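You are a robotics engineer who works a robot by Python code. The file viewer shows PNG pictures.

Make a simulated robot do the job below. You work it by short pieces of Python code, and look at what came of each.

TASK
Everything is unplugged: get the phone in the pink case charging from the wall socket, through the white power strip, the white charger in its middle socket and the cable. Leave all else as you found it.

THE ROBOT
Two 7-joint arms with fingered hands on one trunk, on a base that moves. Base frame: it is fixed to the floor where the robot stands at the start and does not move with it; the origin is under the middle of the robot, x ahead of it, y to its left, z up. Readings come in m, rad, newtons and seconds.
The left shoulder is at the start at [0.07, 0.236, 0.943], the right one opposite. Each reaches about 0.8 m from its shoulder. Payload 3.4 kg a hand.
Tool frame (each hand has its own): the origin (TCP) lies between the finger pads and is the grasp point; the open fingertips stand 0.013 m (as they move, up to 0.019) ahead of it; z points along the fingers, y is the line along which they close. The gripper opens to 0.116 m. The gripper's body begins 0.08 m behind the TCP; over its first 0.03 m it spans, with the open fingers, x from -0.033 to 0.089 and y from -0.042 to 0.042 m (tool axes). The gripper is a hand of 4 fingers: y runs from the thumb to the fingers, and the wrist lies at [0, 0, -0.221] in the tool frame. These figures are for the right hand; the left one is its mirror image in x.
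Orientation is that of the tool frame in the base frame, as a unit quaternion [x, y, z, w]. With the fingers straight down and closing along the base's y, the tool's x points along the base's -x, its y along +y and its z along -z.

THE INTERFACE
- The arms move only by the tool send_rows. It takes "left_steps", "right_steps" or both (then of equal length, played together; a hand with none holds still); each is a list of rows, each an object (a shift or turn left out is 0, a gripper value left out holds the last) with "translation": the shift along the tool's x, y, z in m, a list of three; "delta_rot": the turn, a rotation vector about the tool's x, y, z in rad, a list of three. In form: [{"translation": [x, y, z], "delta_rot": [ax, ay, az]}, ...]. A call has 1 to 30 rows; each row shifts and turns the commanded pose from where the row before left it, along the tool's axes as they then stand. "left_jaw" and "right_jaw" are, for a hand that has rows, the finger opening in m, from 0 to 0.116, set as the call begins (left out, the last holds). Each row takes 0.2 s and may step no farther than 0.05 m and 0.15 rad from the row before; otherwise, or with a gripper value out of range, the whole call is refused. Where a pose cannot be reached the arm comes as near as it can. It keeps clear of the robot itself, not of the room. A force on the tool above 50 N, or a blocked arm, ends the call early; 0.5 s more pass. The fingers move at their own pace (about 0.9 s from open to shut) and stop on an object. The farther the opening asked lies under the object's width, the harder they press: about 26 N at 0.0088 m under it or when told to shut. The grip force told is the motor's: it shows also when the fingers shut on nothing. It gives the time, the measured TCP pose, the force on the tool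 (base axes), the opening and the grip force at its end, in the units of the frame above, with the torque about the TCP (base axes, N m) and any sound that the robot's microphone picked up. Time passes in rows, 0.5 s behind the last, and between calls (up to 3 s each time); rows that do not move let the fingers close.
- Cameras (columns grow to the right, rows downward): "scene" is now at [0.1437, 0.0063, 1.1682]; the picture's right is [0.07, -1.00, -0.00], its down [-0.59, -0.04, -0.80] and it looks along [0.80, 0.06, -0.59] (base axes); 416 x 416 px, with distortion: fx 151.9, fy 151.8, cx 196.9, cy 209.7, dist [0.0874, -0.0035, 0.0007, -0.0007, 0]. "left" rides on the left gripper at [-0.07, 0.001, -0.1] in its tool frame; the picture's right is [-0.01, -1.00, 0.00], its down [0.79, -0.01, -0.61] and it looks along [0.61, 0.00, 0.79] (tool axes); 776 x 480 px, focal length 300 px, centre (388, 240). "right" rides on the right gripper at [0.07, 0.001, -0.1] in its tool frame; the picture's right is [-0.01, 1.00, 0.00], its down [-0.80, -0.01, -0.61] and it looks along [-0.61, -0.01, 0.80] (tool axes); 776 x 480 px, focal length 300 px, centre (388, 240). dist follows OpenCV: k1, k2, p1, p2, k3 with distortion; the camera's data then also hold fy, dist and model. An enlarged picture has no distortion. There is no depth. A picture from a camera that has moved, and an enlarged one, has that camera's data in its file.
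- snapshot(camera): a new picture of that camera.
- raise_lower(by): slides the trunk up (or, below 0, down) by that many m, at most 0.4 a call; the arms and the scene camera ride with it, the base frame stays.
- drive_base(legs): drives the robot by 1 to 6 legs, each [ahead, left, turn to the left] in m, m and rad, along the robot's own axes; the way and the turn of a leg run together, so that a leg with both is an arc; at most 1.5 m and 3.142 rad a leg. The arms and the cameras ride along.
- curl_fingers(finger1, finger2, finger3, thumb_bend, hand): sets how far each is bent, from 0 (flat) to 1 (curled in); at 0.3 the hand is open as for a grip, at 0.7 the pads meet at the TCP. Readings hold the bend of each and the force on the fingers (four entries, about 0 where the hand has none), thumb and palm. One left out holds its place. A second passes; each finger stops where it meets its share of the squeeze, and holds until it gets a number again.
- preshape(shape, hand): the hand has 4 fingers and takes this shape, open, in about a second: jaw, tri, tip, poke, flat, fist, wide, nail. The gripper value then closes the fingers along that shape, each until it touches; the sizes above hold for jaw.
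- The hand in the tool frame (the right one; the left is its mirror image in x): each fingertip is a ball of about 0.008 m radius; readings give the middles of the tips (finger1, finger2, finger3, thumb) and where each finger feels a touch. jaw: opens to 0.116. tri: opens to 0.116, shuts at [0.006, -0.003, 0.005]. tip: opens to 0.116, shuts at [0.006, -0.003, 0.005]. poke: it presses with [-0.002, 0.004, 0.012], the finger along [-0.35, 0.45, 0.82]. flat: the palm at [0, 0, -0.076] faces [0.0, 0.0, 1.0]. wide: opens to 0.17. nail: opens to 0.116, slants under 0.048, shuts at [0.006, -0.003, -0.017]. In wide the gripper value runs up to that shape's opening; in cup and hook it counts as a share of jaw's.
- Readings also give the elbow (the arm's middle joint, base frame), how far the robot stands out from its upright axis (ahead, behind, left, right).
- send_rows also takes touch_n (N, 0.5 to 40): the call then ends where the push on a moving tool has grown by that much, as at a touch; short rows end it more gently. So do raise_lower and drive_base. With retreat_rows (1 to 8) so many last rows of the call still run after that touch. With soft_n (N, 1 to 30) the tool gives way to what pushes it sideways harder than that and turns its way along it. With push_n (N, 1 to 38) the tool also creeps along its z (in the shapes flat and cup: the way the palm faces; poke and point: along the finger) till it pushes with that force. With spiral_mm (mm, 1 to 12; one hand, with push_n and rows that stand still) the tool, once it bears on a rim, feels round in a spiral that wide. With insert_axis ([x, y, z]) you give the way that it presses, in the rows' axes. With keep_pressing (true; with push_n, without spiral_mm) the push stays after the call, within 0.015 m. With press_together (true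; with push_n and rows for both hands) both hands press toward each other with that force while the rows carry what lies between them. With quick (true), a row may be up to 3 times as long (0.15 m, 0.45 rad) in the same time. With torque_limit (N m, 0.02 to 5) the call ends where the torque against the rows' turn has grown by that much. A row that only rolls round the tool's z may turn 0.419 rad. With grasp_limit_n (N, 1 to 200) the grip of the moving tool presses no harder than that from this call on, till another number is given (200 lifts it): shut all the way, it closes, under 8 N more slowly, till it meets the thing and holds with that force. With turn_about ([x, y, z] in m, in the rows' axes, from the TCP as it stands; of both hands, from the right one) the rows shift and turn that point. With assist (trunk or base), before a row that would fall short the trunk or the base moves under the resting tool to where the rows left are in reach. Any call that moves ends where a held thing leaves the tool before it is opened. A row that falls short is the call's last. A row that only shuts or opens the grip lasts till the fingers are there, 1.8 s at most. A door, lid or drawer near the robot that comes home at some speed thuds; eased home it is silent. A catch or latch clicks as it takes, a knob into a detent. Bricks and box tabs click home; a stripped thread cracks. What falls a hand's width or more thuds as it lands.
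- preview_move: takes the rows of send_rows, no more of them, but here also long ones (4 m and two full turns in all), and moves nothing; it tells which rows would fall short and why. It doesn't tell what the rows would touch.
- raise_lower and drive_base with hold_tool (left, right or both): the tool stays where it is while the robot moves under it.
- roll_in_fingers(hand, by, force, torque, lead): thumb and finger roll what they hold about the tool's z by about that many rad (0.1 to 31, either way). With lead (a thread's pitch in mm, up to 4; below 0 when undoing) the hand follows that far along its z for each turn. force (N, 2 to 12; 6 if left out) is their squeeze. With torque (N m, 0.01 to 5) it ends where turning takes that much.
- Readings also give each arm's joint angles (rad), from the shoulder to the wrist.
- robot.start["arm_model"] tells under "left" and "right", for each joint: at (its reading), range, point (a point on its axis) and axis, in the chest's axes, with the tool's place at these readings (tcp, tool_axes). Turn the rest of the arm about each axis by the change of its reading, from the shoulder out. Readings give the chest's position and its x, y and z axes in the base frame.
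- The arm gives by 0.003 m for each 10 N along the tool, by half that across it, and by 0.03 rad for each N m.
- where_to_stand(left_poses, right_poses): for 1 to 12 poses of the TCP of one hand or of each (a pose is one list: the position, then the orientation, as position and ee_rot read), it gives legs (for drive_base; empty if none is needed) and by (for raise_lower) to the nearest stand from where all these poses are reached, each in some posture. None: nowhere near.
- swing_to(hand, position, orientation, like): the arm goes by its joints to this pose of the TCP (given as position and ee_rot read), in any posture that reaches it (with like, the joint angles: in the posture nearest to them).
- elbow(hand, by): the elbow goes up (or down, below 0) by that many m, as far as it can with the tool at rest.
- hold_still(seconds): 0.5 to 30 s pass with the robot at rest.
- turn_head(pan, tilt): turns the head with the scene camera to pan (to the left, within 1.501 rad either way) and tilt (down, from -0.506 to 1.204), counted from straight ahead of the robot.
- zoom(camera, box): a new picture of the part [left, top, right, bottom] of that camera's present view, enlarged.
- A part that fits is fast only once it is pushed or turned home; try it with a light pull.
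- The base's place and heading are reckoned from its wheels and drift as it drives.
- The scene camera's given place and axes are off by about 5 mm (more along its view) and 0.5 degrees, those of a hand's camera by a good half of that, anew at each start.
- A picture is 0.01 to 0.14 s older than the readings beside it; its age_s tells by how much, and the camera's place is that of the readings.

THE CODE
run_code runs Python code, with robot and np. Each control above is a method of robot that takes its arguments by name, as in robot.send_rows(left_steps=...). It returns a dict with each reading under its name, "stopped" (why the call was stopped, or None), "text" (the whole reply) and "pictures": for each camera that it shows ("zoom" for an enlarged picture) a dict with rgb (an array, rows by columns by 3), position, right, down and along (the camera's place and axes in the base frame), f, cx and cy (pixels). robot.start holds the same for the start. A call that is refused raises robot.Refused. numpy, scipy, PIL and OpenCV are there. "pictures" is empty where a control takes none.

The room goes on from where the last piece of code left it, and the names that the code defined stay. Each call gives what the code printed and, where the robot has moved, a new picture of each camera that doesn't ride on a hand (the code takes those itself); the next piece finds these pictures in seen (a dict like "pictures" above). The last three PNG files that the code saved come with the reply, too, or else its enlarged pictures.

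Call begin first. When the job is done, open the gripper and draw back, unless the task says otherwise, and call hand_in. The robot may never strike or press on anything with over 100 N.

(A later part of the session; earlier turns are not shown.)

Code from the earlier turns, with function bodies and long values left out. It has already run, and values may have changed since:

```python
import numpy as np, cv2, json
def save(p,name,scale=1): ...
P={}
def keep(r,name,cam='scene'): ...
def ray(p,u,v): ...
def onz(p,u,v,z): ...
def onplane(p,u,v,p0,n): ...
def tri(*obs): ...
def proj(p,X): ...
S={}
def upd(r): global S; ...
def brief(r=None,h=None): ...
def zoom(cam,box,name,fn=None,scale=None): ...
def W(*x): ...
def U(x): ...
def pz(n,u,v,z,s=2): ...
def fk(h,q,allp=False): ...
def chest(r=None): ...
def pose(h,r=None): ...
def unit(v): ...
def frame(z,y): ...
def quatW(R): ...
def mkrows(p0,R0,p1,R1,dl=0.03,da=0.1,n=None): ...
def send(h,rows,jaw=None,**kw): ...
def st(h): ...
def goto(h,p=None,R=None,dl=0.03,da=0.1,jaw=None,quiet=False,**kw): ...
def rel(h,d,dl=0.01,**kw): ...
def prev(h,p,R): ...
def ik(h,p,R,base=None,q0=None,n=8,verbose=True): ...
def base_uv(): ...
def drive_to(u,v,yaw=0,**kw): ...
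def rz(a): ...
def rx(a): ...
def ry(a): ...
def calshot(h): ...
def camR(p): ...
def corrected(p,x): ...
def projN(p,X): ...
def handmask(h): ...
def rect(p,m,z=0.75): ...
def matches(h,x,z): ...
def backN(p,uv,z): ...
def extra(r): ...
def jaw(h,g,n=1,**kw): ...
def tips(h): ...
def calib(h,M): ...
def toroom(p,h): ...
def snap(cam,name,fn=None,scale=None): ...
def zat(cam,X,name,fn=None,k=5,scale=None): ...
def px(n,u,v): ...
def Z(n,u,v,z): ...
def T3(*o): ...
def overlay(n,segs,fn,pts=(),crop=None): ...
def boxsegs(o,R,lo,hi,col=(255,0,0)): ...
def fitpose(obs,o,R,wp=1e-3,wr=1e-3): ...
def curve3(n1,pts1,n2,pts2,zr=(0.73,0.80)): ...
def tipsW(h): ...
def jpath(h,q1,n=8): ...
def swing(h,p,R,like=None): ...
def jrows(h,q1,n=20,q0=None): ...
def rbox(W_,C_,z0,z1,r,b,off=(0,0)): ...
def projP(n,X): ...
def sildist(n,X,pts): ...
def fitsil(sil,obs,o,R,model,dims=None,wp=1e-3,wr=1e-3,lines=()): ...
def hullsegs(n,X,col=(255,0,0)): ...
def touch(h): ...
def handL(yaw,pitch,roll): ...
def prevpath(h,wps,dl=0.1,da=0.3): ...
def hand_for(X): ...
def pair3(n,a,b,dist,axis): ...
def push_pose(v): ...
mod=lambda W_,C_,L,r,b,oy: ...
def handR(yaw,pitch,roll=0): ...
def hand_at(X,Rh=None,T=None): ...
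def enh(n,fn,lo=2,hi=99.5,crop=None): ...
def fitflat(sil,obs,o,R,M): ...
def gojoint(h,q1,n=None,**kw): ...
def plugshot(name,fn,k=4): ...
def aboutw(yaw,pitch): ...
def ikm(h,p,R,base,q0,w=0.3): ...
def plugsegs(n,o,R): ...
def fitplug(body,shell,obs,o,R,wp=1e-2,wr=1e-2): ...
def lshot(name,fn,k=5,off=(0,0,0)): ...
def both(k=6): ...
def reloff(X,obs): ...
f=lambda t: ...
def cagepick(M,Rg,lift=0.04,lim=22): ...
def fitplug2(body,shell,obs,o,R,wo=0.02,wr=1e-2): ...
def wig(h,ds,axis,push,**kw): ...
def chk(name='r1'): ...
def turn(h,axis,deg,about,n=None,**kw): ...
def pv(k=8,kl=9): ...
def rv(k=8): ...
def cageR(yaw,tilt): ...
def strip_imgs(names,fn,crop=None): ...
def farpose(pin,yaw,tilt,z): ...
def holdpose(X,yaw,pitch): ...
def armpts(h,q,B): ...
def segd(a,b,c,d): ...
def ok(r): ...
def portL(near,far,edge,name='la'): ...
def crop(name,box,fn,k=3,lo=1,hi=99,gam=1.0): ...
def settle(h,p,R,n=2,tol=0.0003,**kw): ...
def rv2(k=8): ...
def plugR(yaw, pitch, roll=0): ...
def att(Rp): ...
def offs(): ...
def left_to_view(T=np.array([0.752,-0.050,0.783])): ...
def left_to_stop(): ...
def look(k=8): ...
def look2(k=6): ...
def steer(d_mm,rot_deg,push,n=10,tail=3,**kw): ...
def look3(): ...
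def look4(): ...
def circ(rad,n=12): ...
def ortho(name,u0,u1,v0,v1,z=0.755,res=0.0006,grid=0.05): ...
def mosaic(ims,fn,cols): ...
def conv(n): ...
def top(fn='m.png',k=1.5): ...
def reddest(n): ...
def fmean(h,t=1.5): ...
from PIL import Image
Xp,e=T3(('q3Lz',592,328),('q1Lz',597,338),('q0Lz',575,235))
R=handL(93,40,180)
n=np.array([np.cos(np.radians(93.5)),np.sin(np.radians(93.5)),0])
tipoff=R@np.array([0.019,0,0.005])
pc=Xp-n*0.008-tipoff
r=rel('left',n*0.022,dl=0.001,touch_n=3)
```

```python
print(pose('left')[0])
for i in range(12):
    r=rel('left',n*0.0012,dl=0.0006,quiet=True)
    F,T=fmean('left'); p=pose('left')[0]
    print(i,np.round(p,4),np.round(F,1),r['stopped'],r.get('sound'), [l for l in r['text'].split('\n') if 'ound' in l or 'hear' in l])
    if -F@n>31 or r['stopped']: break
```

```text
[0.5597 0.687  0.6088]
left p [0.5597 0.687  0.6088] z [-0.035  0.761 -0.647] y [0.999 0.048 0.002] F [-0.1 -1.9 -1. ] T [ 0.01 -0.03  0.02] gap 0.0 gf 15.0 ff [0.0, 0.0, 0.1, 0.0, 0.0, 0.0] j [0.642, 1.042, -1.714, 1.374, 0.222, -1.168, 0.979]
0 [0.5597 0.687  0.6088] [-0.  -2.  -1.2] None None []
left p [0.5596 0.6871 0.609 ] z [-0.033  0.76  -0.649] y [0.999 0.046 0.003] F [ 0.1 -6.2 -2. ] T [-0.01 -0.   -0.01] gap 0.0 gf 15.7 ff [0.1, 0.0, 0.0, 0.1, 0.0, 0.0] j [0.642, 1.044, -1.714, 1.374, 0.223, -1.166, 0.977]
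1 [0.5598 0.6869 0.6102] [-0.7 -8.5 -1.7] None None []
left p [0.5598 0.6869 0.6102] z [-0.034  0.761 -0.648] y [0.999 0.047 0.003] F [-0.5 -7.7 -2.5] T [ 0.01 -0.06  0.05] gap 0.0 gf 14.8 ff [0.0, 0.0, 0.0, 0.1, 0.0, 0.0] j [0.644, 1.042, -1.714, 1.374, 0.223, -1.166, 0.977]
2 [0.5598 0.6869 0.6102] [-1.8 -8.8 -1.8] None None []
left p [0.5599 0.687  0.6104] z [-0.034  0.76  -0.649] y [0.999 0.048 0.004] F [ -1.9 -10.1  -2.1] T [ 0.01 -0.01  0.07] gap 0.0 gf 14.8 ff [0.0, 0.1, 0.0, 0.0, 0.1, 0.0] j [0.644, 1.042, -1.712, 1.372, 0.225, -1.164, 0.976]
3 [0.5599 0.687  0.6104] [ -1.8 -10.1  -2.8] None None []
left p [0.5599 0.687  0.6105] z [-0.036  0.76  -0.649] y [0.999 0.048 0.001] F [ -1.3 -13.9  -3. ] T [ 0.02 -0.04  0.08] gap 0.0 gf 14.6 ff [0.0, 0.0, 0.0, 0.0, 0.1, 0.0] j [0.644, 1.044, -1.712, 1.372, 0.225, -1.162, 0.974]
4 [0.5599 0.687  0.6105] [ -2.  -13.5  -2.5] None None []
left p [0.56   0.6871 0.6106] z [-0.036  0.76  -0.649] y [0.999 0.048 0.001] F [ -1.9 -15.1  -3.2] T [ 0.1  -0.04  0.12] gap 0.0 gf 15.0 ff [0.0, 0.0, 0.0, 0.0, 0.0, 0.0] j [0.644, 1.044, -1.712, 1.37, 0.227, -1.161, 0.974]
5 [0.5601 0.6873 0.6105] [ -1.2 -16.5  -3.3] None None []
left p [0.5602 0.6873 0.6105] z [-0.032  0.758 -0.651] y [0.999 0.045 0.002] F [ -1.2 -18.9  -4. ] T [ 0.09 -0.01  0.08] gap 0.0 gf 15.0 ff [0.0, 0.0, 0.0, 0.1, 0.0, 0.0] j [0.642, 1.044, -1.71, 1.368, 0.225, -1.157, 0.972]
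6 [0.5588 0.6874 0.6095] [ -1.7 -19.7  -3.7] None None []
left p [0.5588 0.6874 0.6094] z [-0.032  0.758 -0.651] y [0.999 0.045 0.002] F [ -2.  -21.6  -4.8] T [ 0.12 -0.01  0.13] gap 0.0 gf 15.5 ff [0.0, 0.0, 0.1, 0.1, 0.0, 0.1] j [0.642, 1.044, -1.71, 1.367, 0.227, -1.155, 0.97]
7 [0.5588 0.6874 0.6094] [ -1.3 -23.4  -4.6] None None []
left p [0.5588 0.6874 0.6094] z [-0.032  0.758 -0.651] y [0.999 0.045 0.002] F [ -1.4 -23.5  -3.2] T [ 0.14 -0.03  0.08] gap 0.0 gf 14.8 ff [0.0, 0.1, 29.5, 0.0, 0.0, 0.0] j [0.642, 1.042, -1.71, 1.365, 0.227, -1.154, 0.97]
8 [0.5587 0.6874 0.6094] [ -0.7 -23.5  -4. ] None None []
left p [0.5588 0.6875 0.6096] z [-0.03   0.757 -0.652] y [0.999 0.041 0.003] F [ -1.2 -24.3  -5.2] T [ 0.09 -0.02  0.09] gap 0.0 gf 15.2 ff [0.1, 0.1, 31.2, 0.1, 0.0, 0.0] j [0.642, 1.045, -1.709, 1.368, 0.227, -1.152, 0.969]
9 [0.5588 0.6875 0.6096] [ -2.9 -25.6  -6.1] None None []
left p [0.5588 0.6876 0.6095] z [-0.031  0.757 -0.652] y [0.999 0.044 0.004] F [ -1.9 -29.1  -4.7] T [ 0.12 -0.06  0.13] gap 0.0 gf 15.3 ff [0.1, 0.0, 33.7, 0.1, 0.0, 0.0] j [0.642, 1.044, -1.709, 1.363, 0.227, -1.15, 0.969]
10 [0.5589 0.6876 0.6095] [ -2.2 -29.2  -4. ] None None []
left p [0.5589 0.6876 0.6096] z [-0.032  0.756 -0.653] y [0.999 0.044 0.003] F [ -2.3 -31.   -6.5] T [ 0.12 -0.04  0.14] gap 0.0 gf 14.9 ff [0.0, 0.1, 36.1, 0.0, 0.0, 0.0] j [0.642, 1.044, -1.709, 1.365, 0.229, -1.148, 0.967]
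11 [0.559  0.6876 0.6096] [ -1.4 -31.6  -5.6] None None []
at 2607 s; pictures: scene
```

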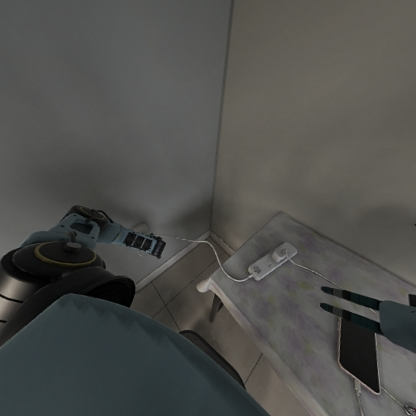

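```python
zat('scene',np.array([0.87,0.17,0.78]),'q5s','a.png',k=6)
zat('right',np.array([0.867,-0.106,0.76]),'q5r','b.png',k=1.5)
r=rel('left',-n*0.016,dl=0.002); 
r=rel('left',-n*0.05,dl=0.01)
zat('left',Xp,'q5Lz','c.png',k=3); enh('q5Lz','c.png')
```

```text
left p [0.5589 0.6885 0.6098] z [-0.036  0.762 -0.647] y [0.999 0.048 0.   ] F [-0.8  0.  -0.6] T [ 0.02 -0.03  0.02] gap 0.0 gf 14.6 ff [0.1, 0.0, 0.1, 0.0, 0.1, 0.0] j [0.637, 1.045, -1.703, 1.379, 0.218, -1.173, 0.976]
left p [0.5622 0.6346 0.6111] z [-0.034  0.762 -0.646] y [0.999 0.047 0.003] F [-0.2  0.6 -0.7] T [ 0.01 -0.05  0.01] gap 0.0 gf 15.1 ff [0.0, 0.0, 0.0, 0.0, 0.0, 0.0] j [0.609, 1.009, -1.693, 1.491, 0.195, -1.314, 1.023]
at 2610 s; pictures: scene, a.png, b.png, c.png
```

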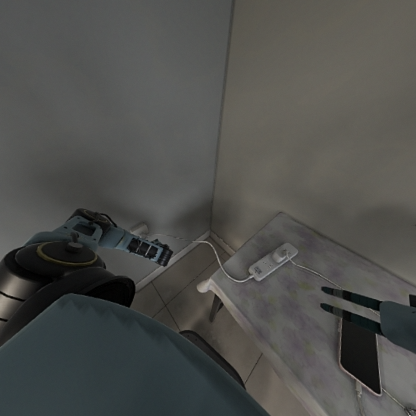

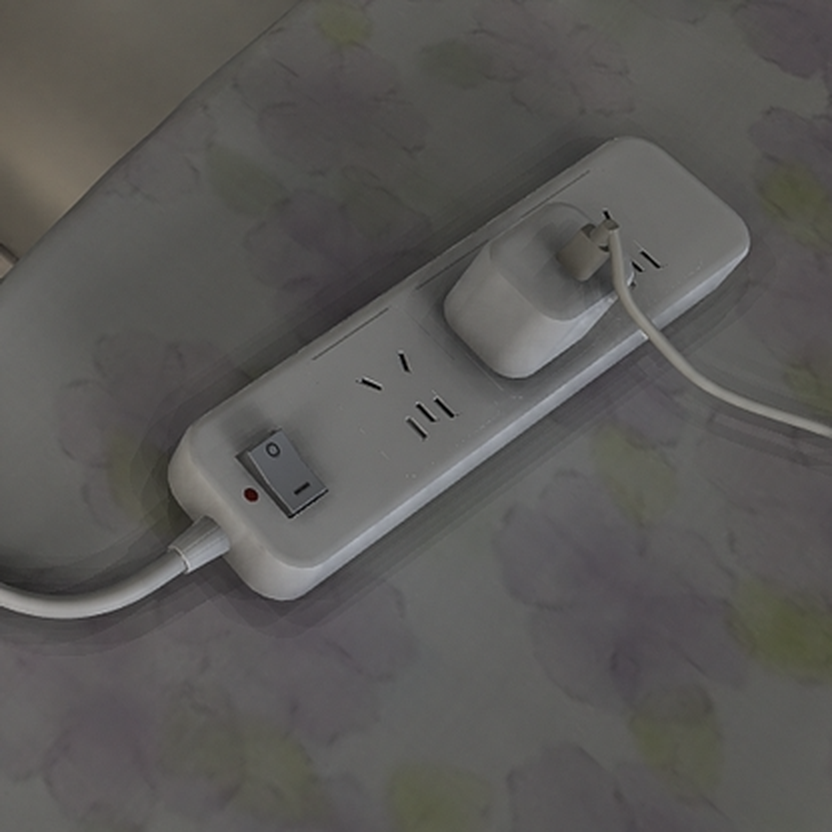

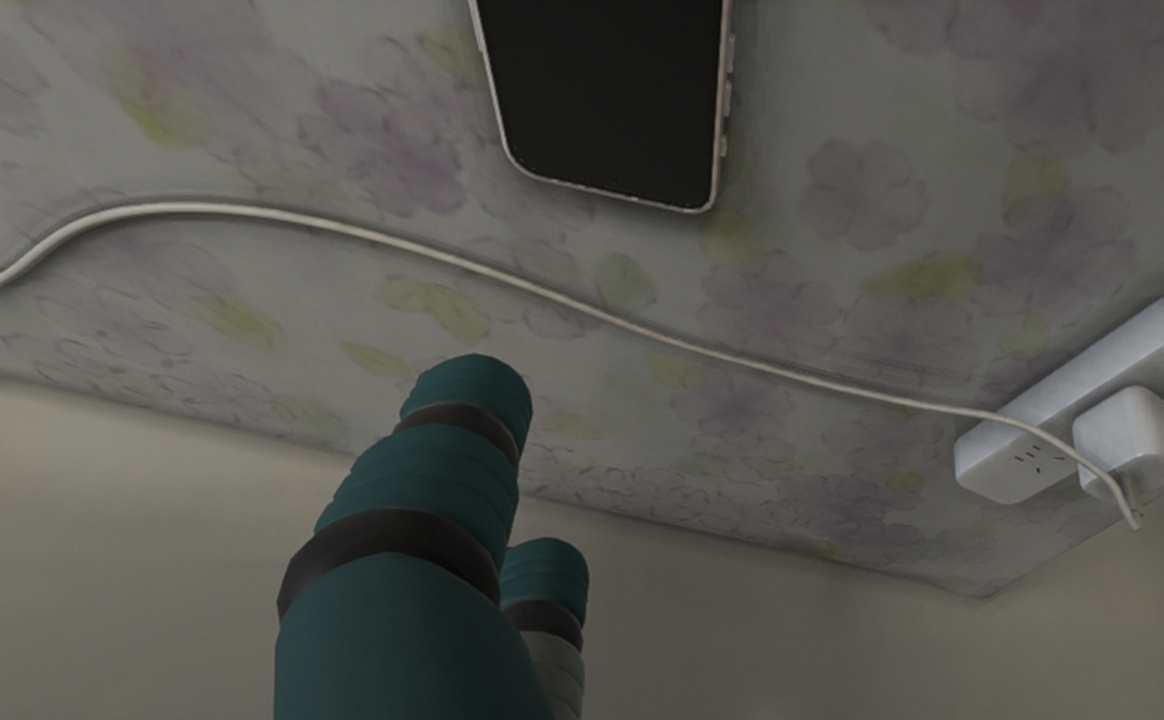

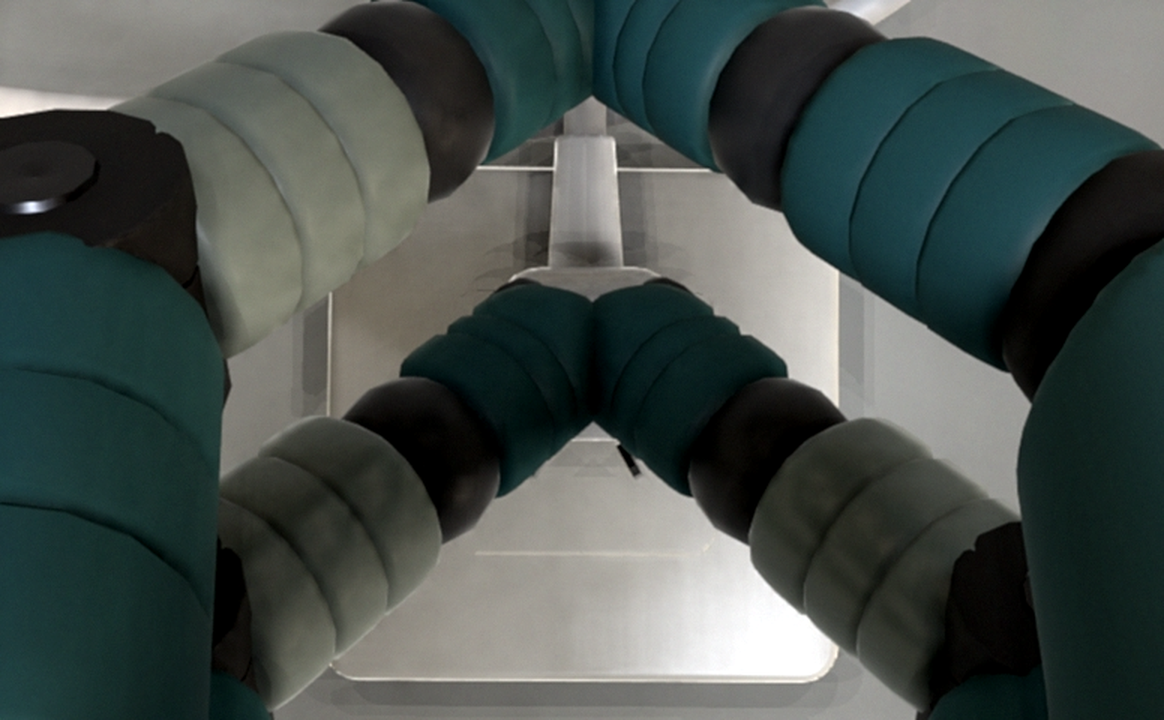

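```python
def prep(n,h=480):
    a=P[n]['rgb'].astype(float); lo,hi=np.percentile(a,[0.5,99.7]); a=np.clip((a-lo)/(hi-lo),0,1)*255
    im=Image.fromarray(a.astype(np.uint8)); im=im.resize((int(im.width*h/im.height),h))
    c=Image.new('RGB',(776,480)); c.paste(im,(0,0))
    from PIL import ImageDraw
    ImageDraw.Draw(c).text((5,5),n,fill=(255,255,0))
    return c
def mos(ns,fn):
    M=Image.new('RGB',(776*2,480*((len(ns)+1)//2)))
    for i,n in enumerate(ns): M.paste(prep(n),((i%2)*776,(i//2)*480))
    M.save(fn)
mos(['sw1','mid1','m1','m2','lp','k3'],'a.png')
mos(['k4','k5','k6','t0','t1','t2'],'b.png')
```

```text
at 2610 s; pictures: a.png, b.png
```

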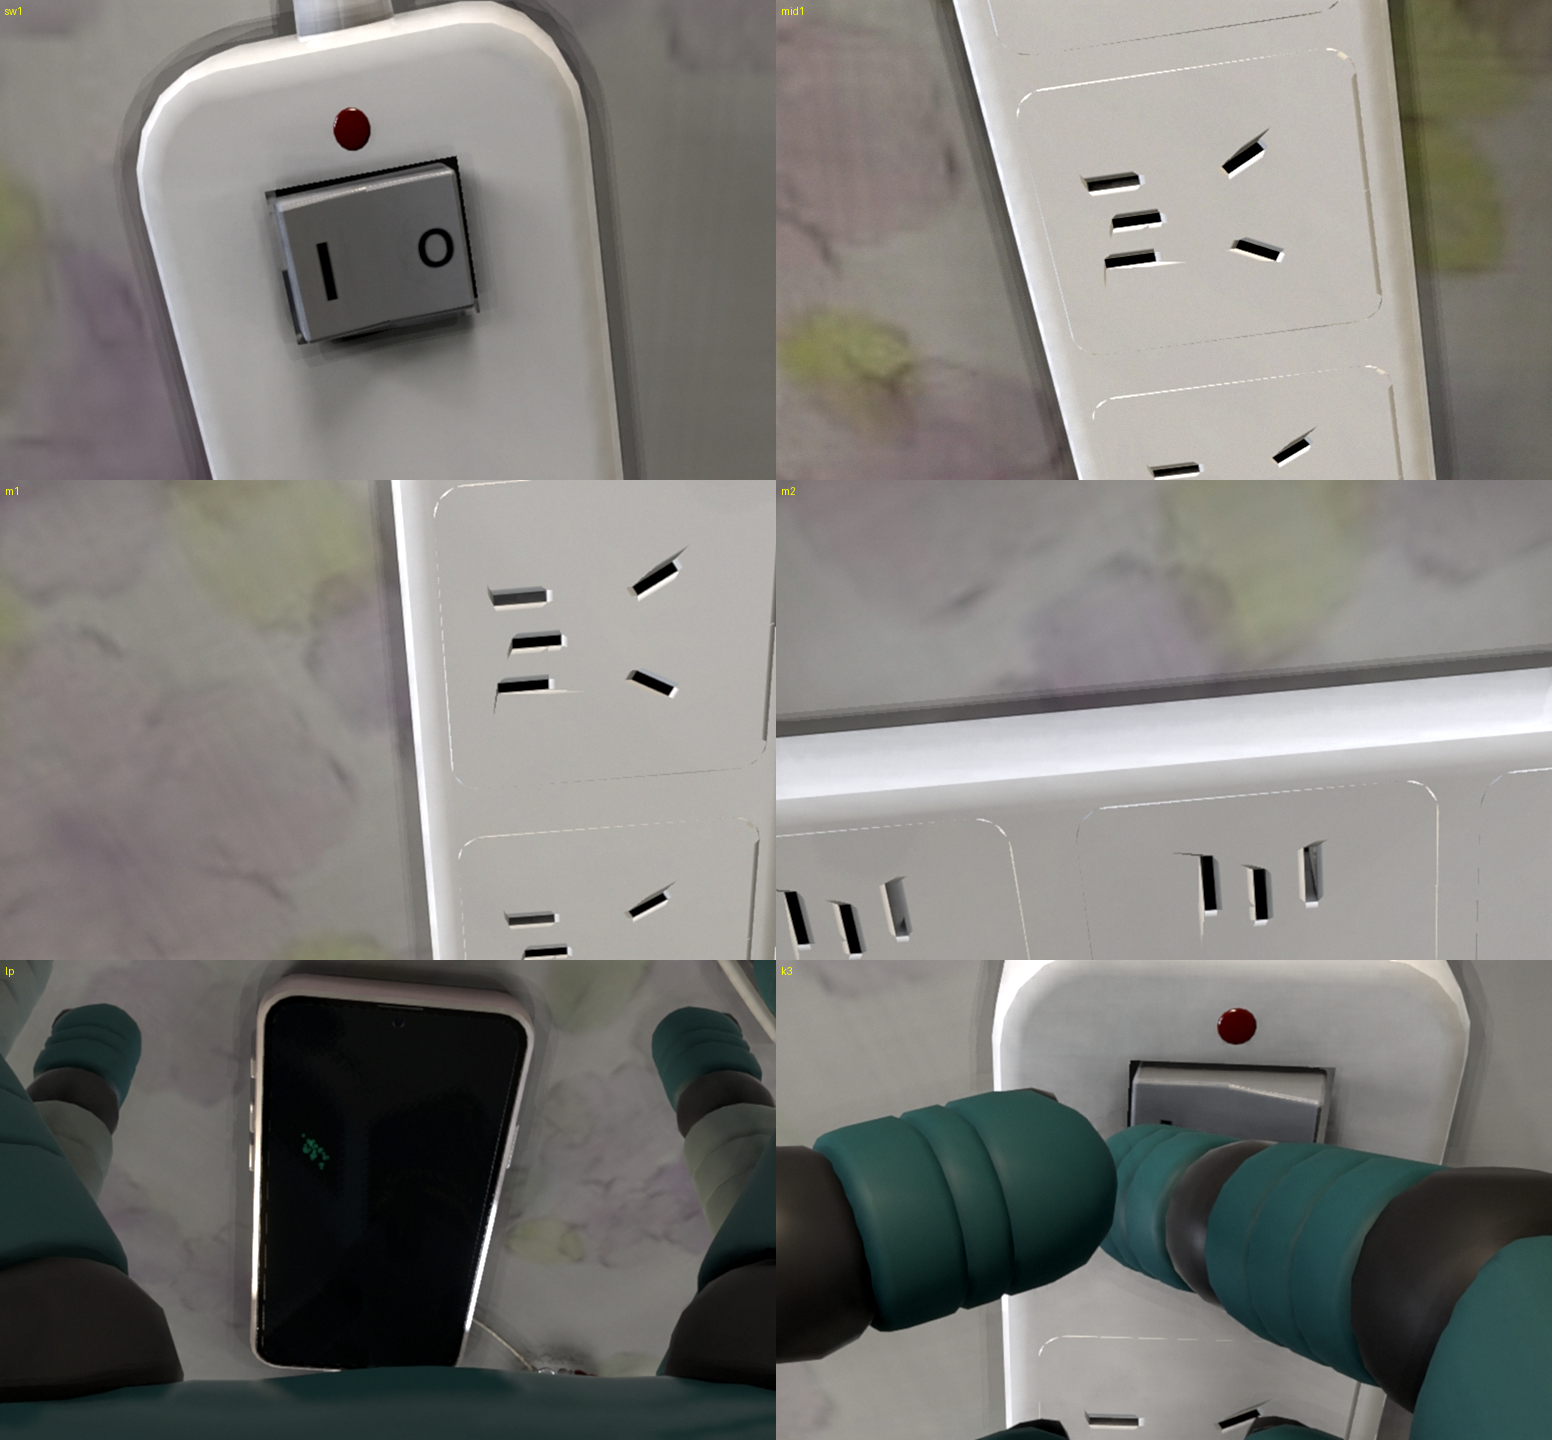

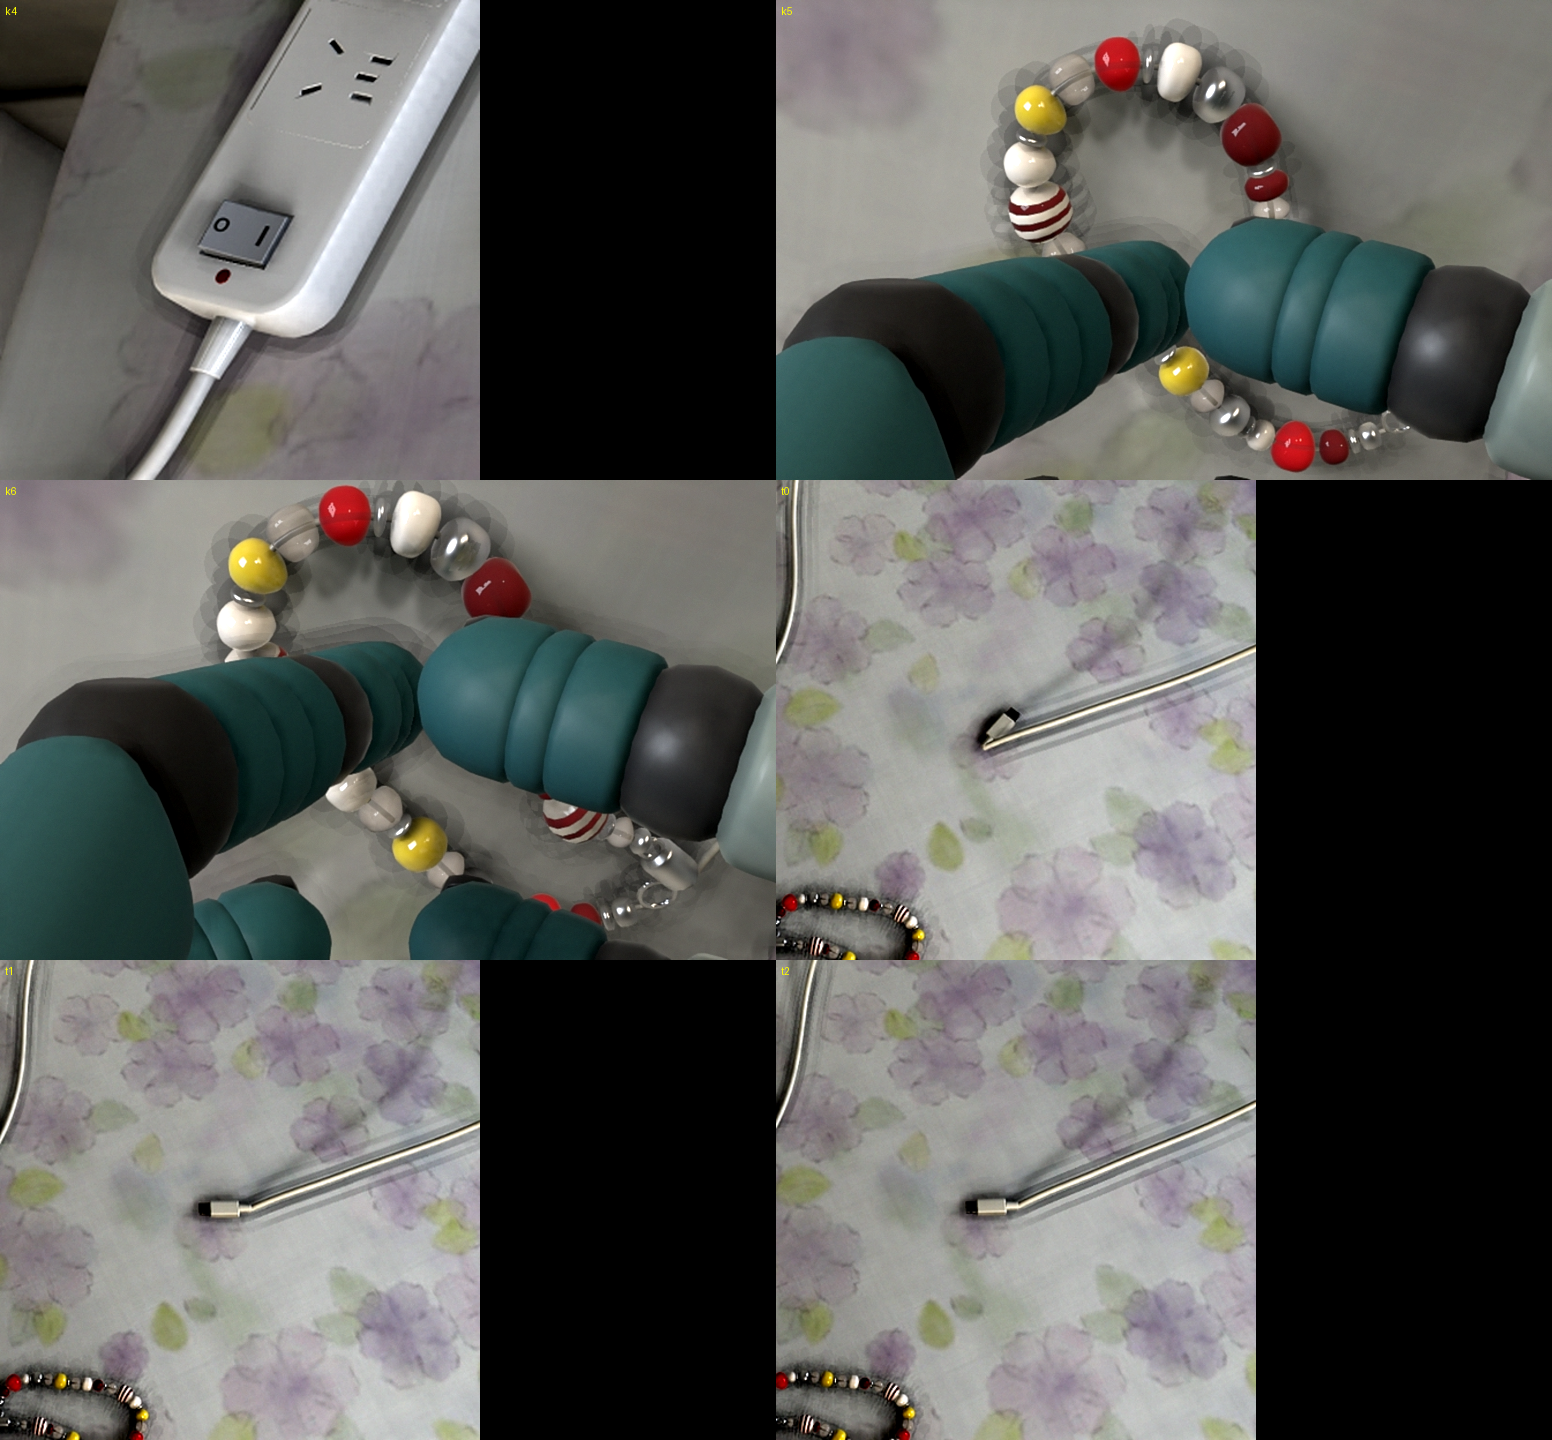

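```python
wps=[(np.array([0.54,0.60,0.68]),handL(60,58,180)),(np.array([0.53,0.57,0.76]),handL(15,78,180)),(np.array([0.62,0.52,0.85]),handL(-25,78,180))]
prevpath('left',wps)
for p,R in wps:
    r=goto('left',p,R,dl=0.015,da=0.08); print(U(np.array(S['left_elbow'])))
    if not ok(r): break
jaw('left',0.10,5)
snap('left','q6L','a.png')
zat('left',np.array([0.905,0.166,0.775]),'q6Lz','b.png',k=5); enh('q6Lz','b.png')
```

```text
9 every row is in reach
left p [0.5422 0.6008 0.6789] z [ 0.266  0.464 -0.845] y [ 0.867 -0.499 -0.001] F [-0.   0.1  0.2] T [ 0.02 -0.03 -0.02] gap 0.0 gf 15.1 ff [0.1, 0.0, 0.0, 0.0, 0.0, 0.0] j [0.654, 1.546, -1.735, 2.026, 0.068, -0.85, 0.599]
   err [ 0.0022  0.0008 -0.0011] [ 0.005 -0.002  0.002]
[0.3209 0.5656 1.1194]
left p [0.5283 0.5711 0.7601] z [ 0.197  0.048 -0.979] y [ 0.259 -0.966  0.005] F [-0.3  0.8 -0.8] T [-0.01 -0.02  0.01] gap 0.0 gf 15.0 ff [0.0, 0.0, 0.0, 0.1, 0.0, 0.1] j [0.574, 1.899, -1.396, 2.159, 1.22, -0.572, -1.131]
   err [-0.0017  0.0011  0.0001] [-0.006  0.004  0.   ]
[0.276  0.5483 1.2011]
left p [0.6195 0.5186 0.8505] z [ 0.184 -0.083 -0.979] y [-0.422 -0.907 -0.003] F [-1.  -0.7  0.4] T [-0.03 -0.02  0.01] gap 0.0 gf 14.9 ff [0.0, 0.0, 0.0, 0.0, 0.1, 0.0] j [0.677, 1.775, -1.035, 2.199, 1.553, -1.0, -1.854]
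   err [-0.0005 -0.0014  0.0005] [0.005 0.004 0.001]
[0.2959 0.5616 1.182 ]
at 2620 s; pictures: scene, a.png, b.png
```

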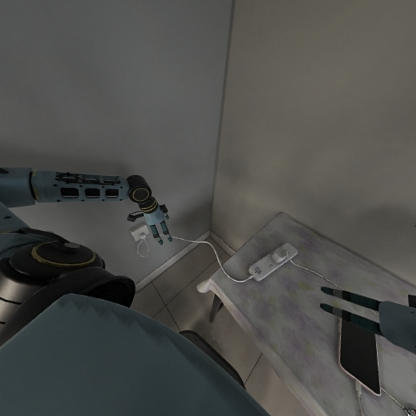

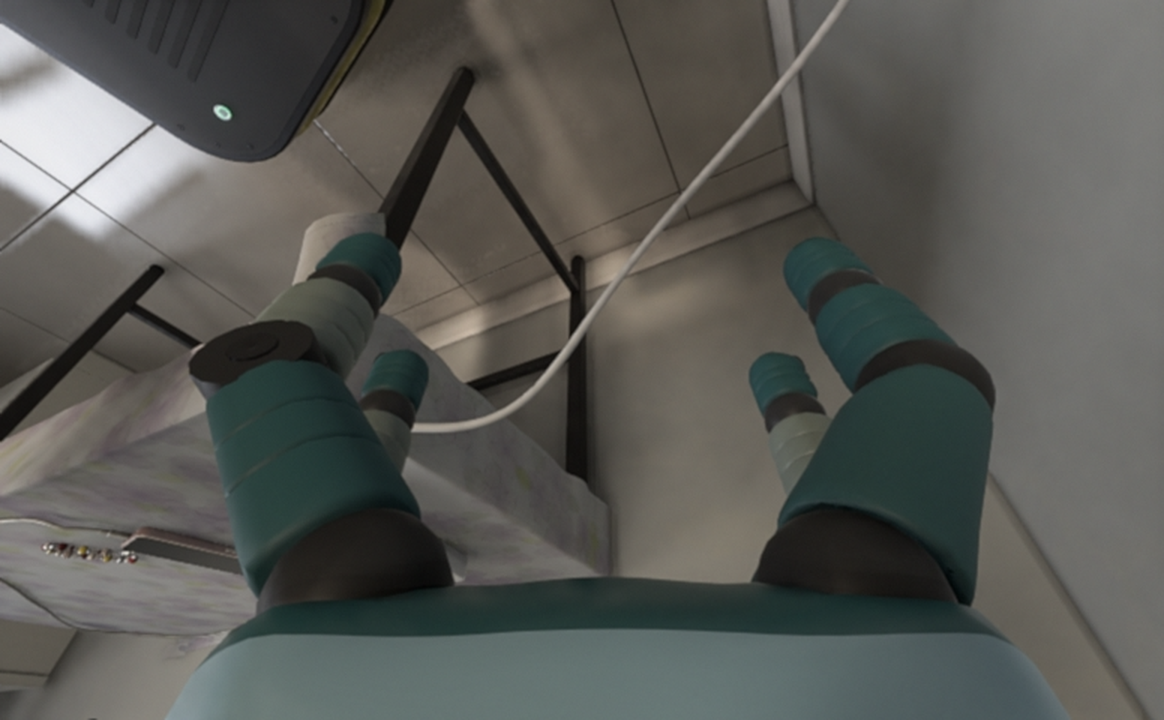

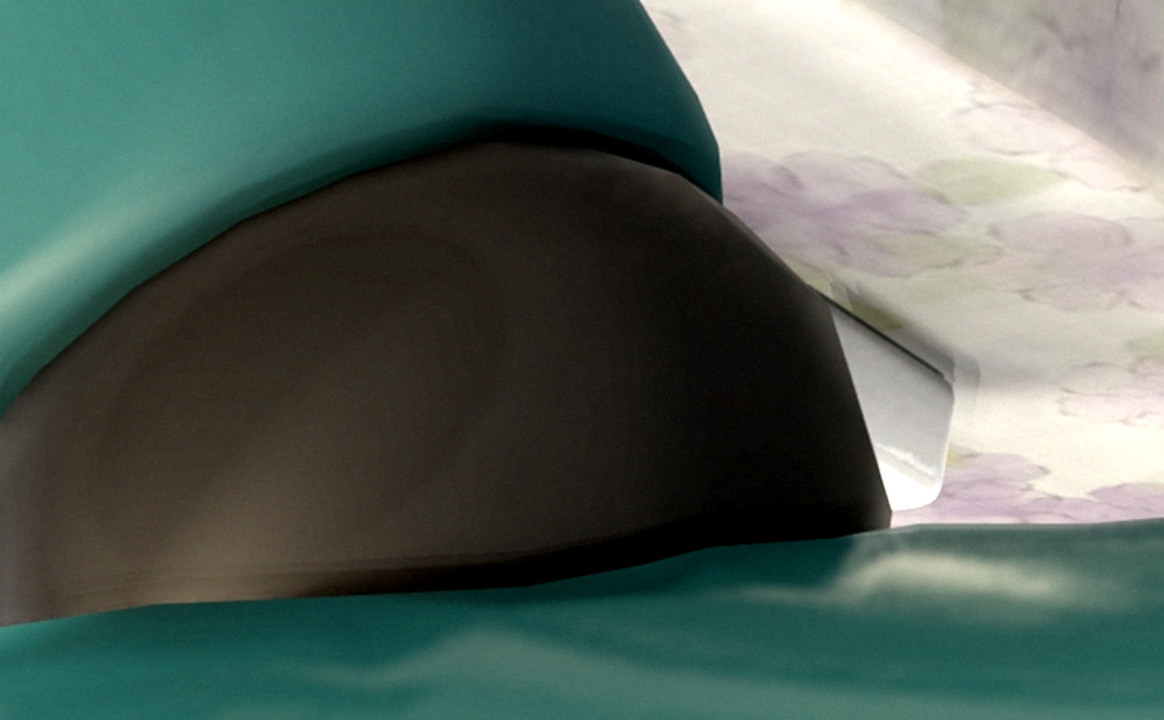

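```python
p,R=np.array([0.72,0.45,0.88]),handL(-48,55,180)
prevpath('left',[(p,R)])
r=goto('left',p,R,dl=0.015,da=0.08); print(U(np.array(S['left_elbow'])))
snap('left','q6L','a.png')
zat('left',np.array([0.905,0.166,0.775]),'q6Lz','b.png',k=4); enh('q6Lz','b.png')
```

```text
2 every row is in reach
left p [0.7204 0.4503 0.8802] z [ 0.387 -0.426 -0.818] y [-0.744 -0.669 -0.003] F [ 0.2  1.2 -0.4] T [-0.03  0.    0.01] gap 0.1001 gf 0.1 ff [0.1, 0.0, 0.0, 0.1, 0.0, 0.1] j [0.731, 1.525, -0.99, 2.018, 1.881, -0.892, -2.424]
   err [0.0004 0.0003 0.0002] [ 0.001 -0.004 -0.001]
[0.3384 0.5721 1.1324]
at 2622 s; pictures: scene, a.png, b.png
```

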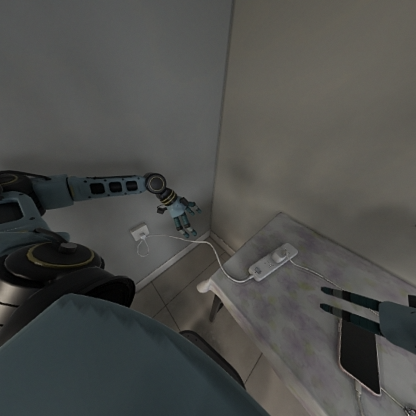

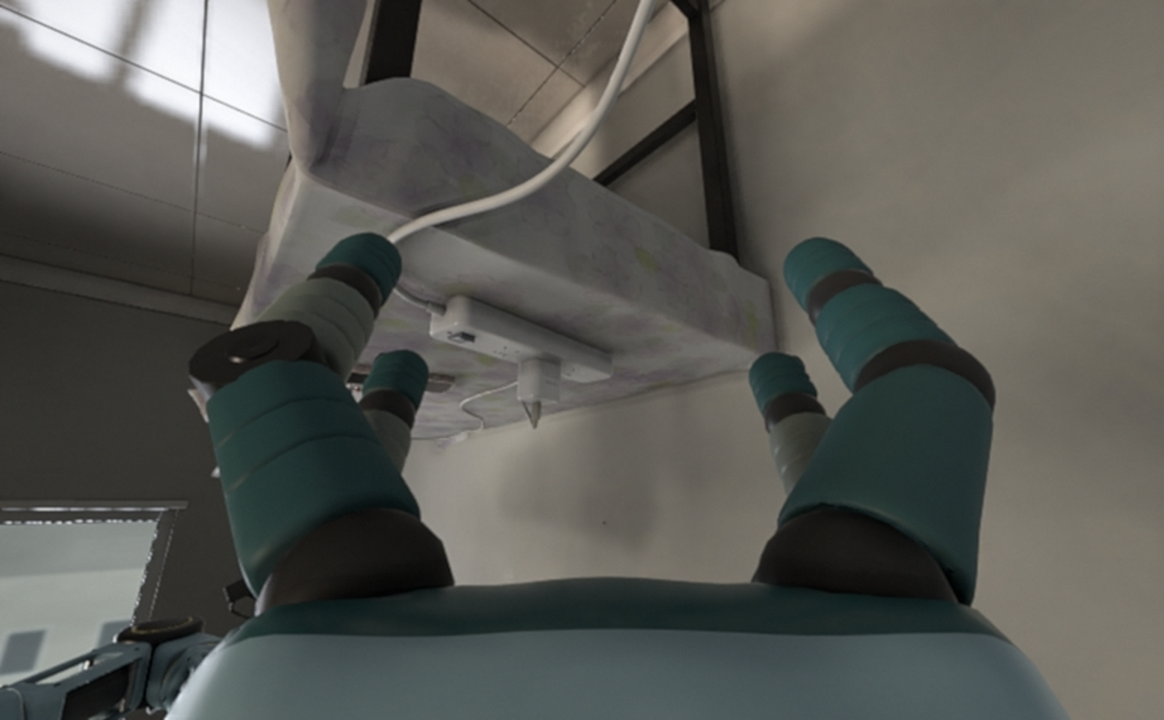

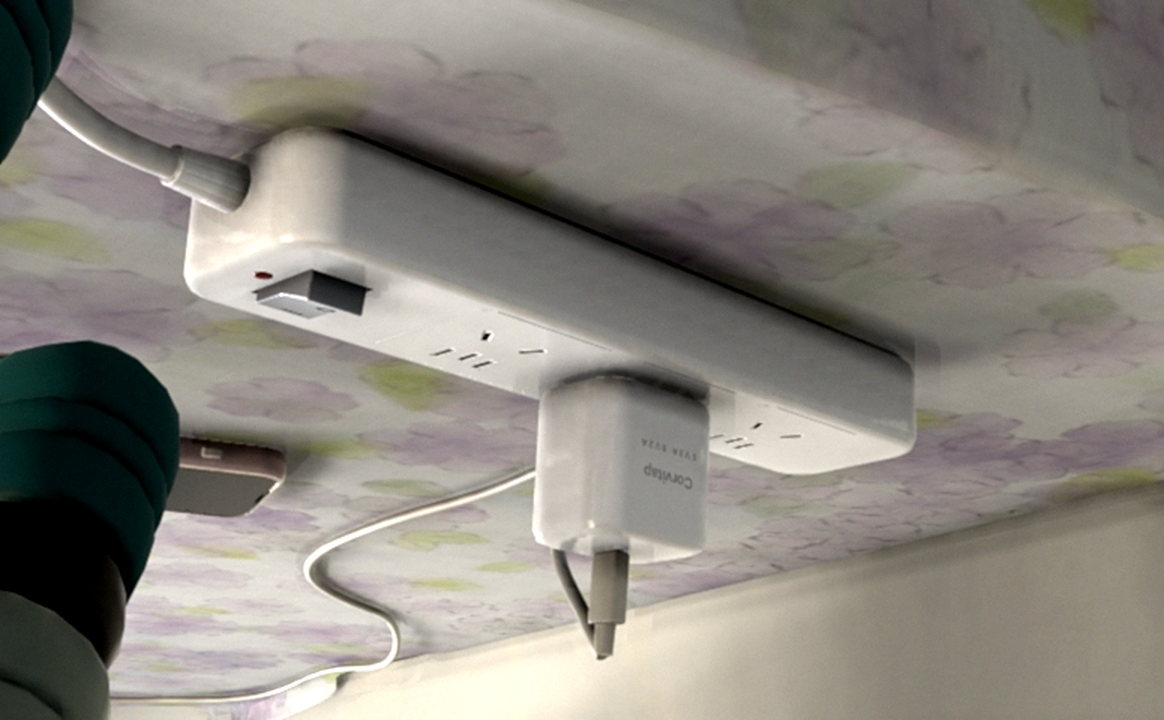

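```python
mos(['w9','c0','m0','m1_full','c7_full','c8_full'],'a.png')
mos(['ha_full','hb_full','hf_full','dr','start','zs'],'b.png')
```

```text
at 2622 s; pictures: a.png, b.png
```

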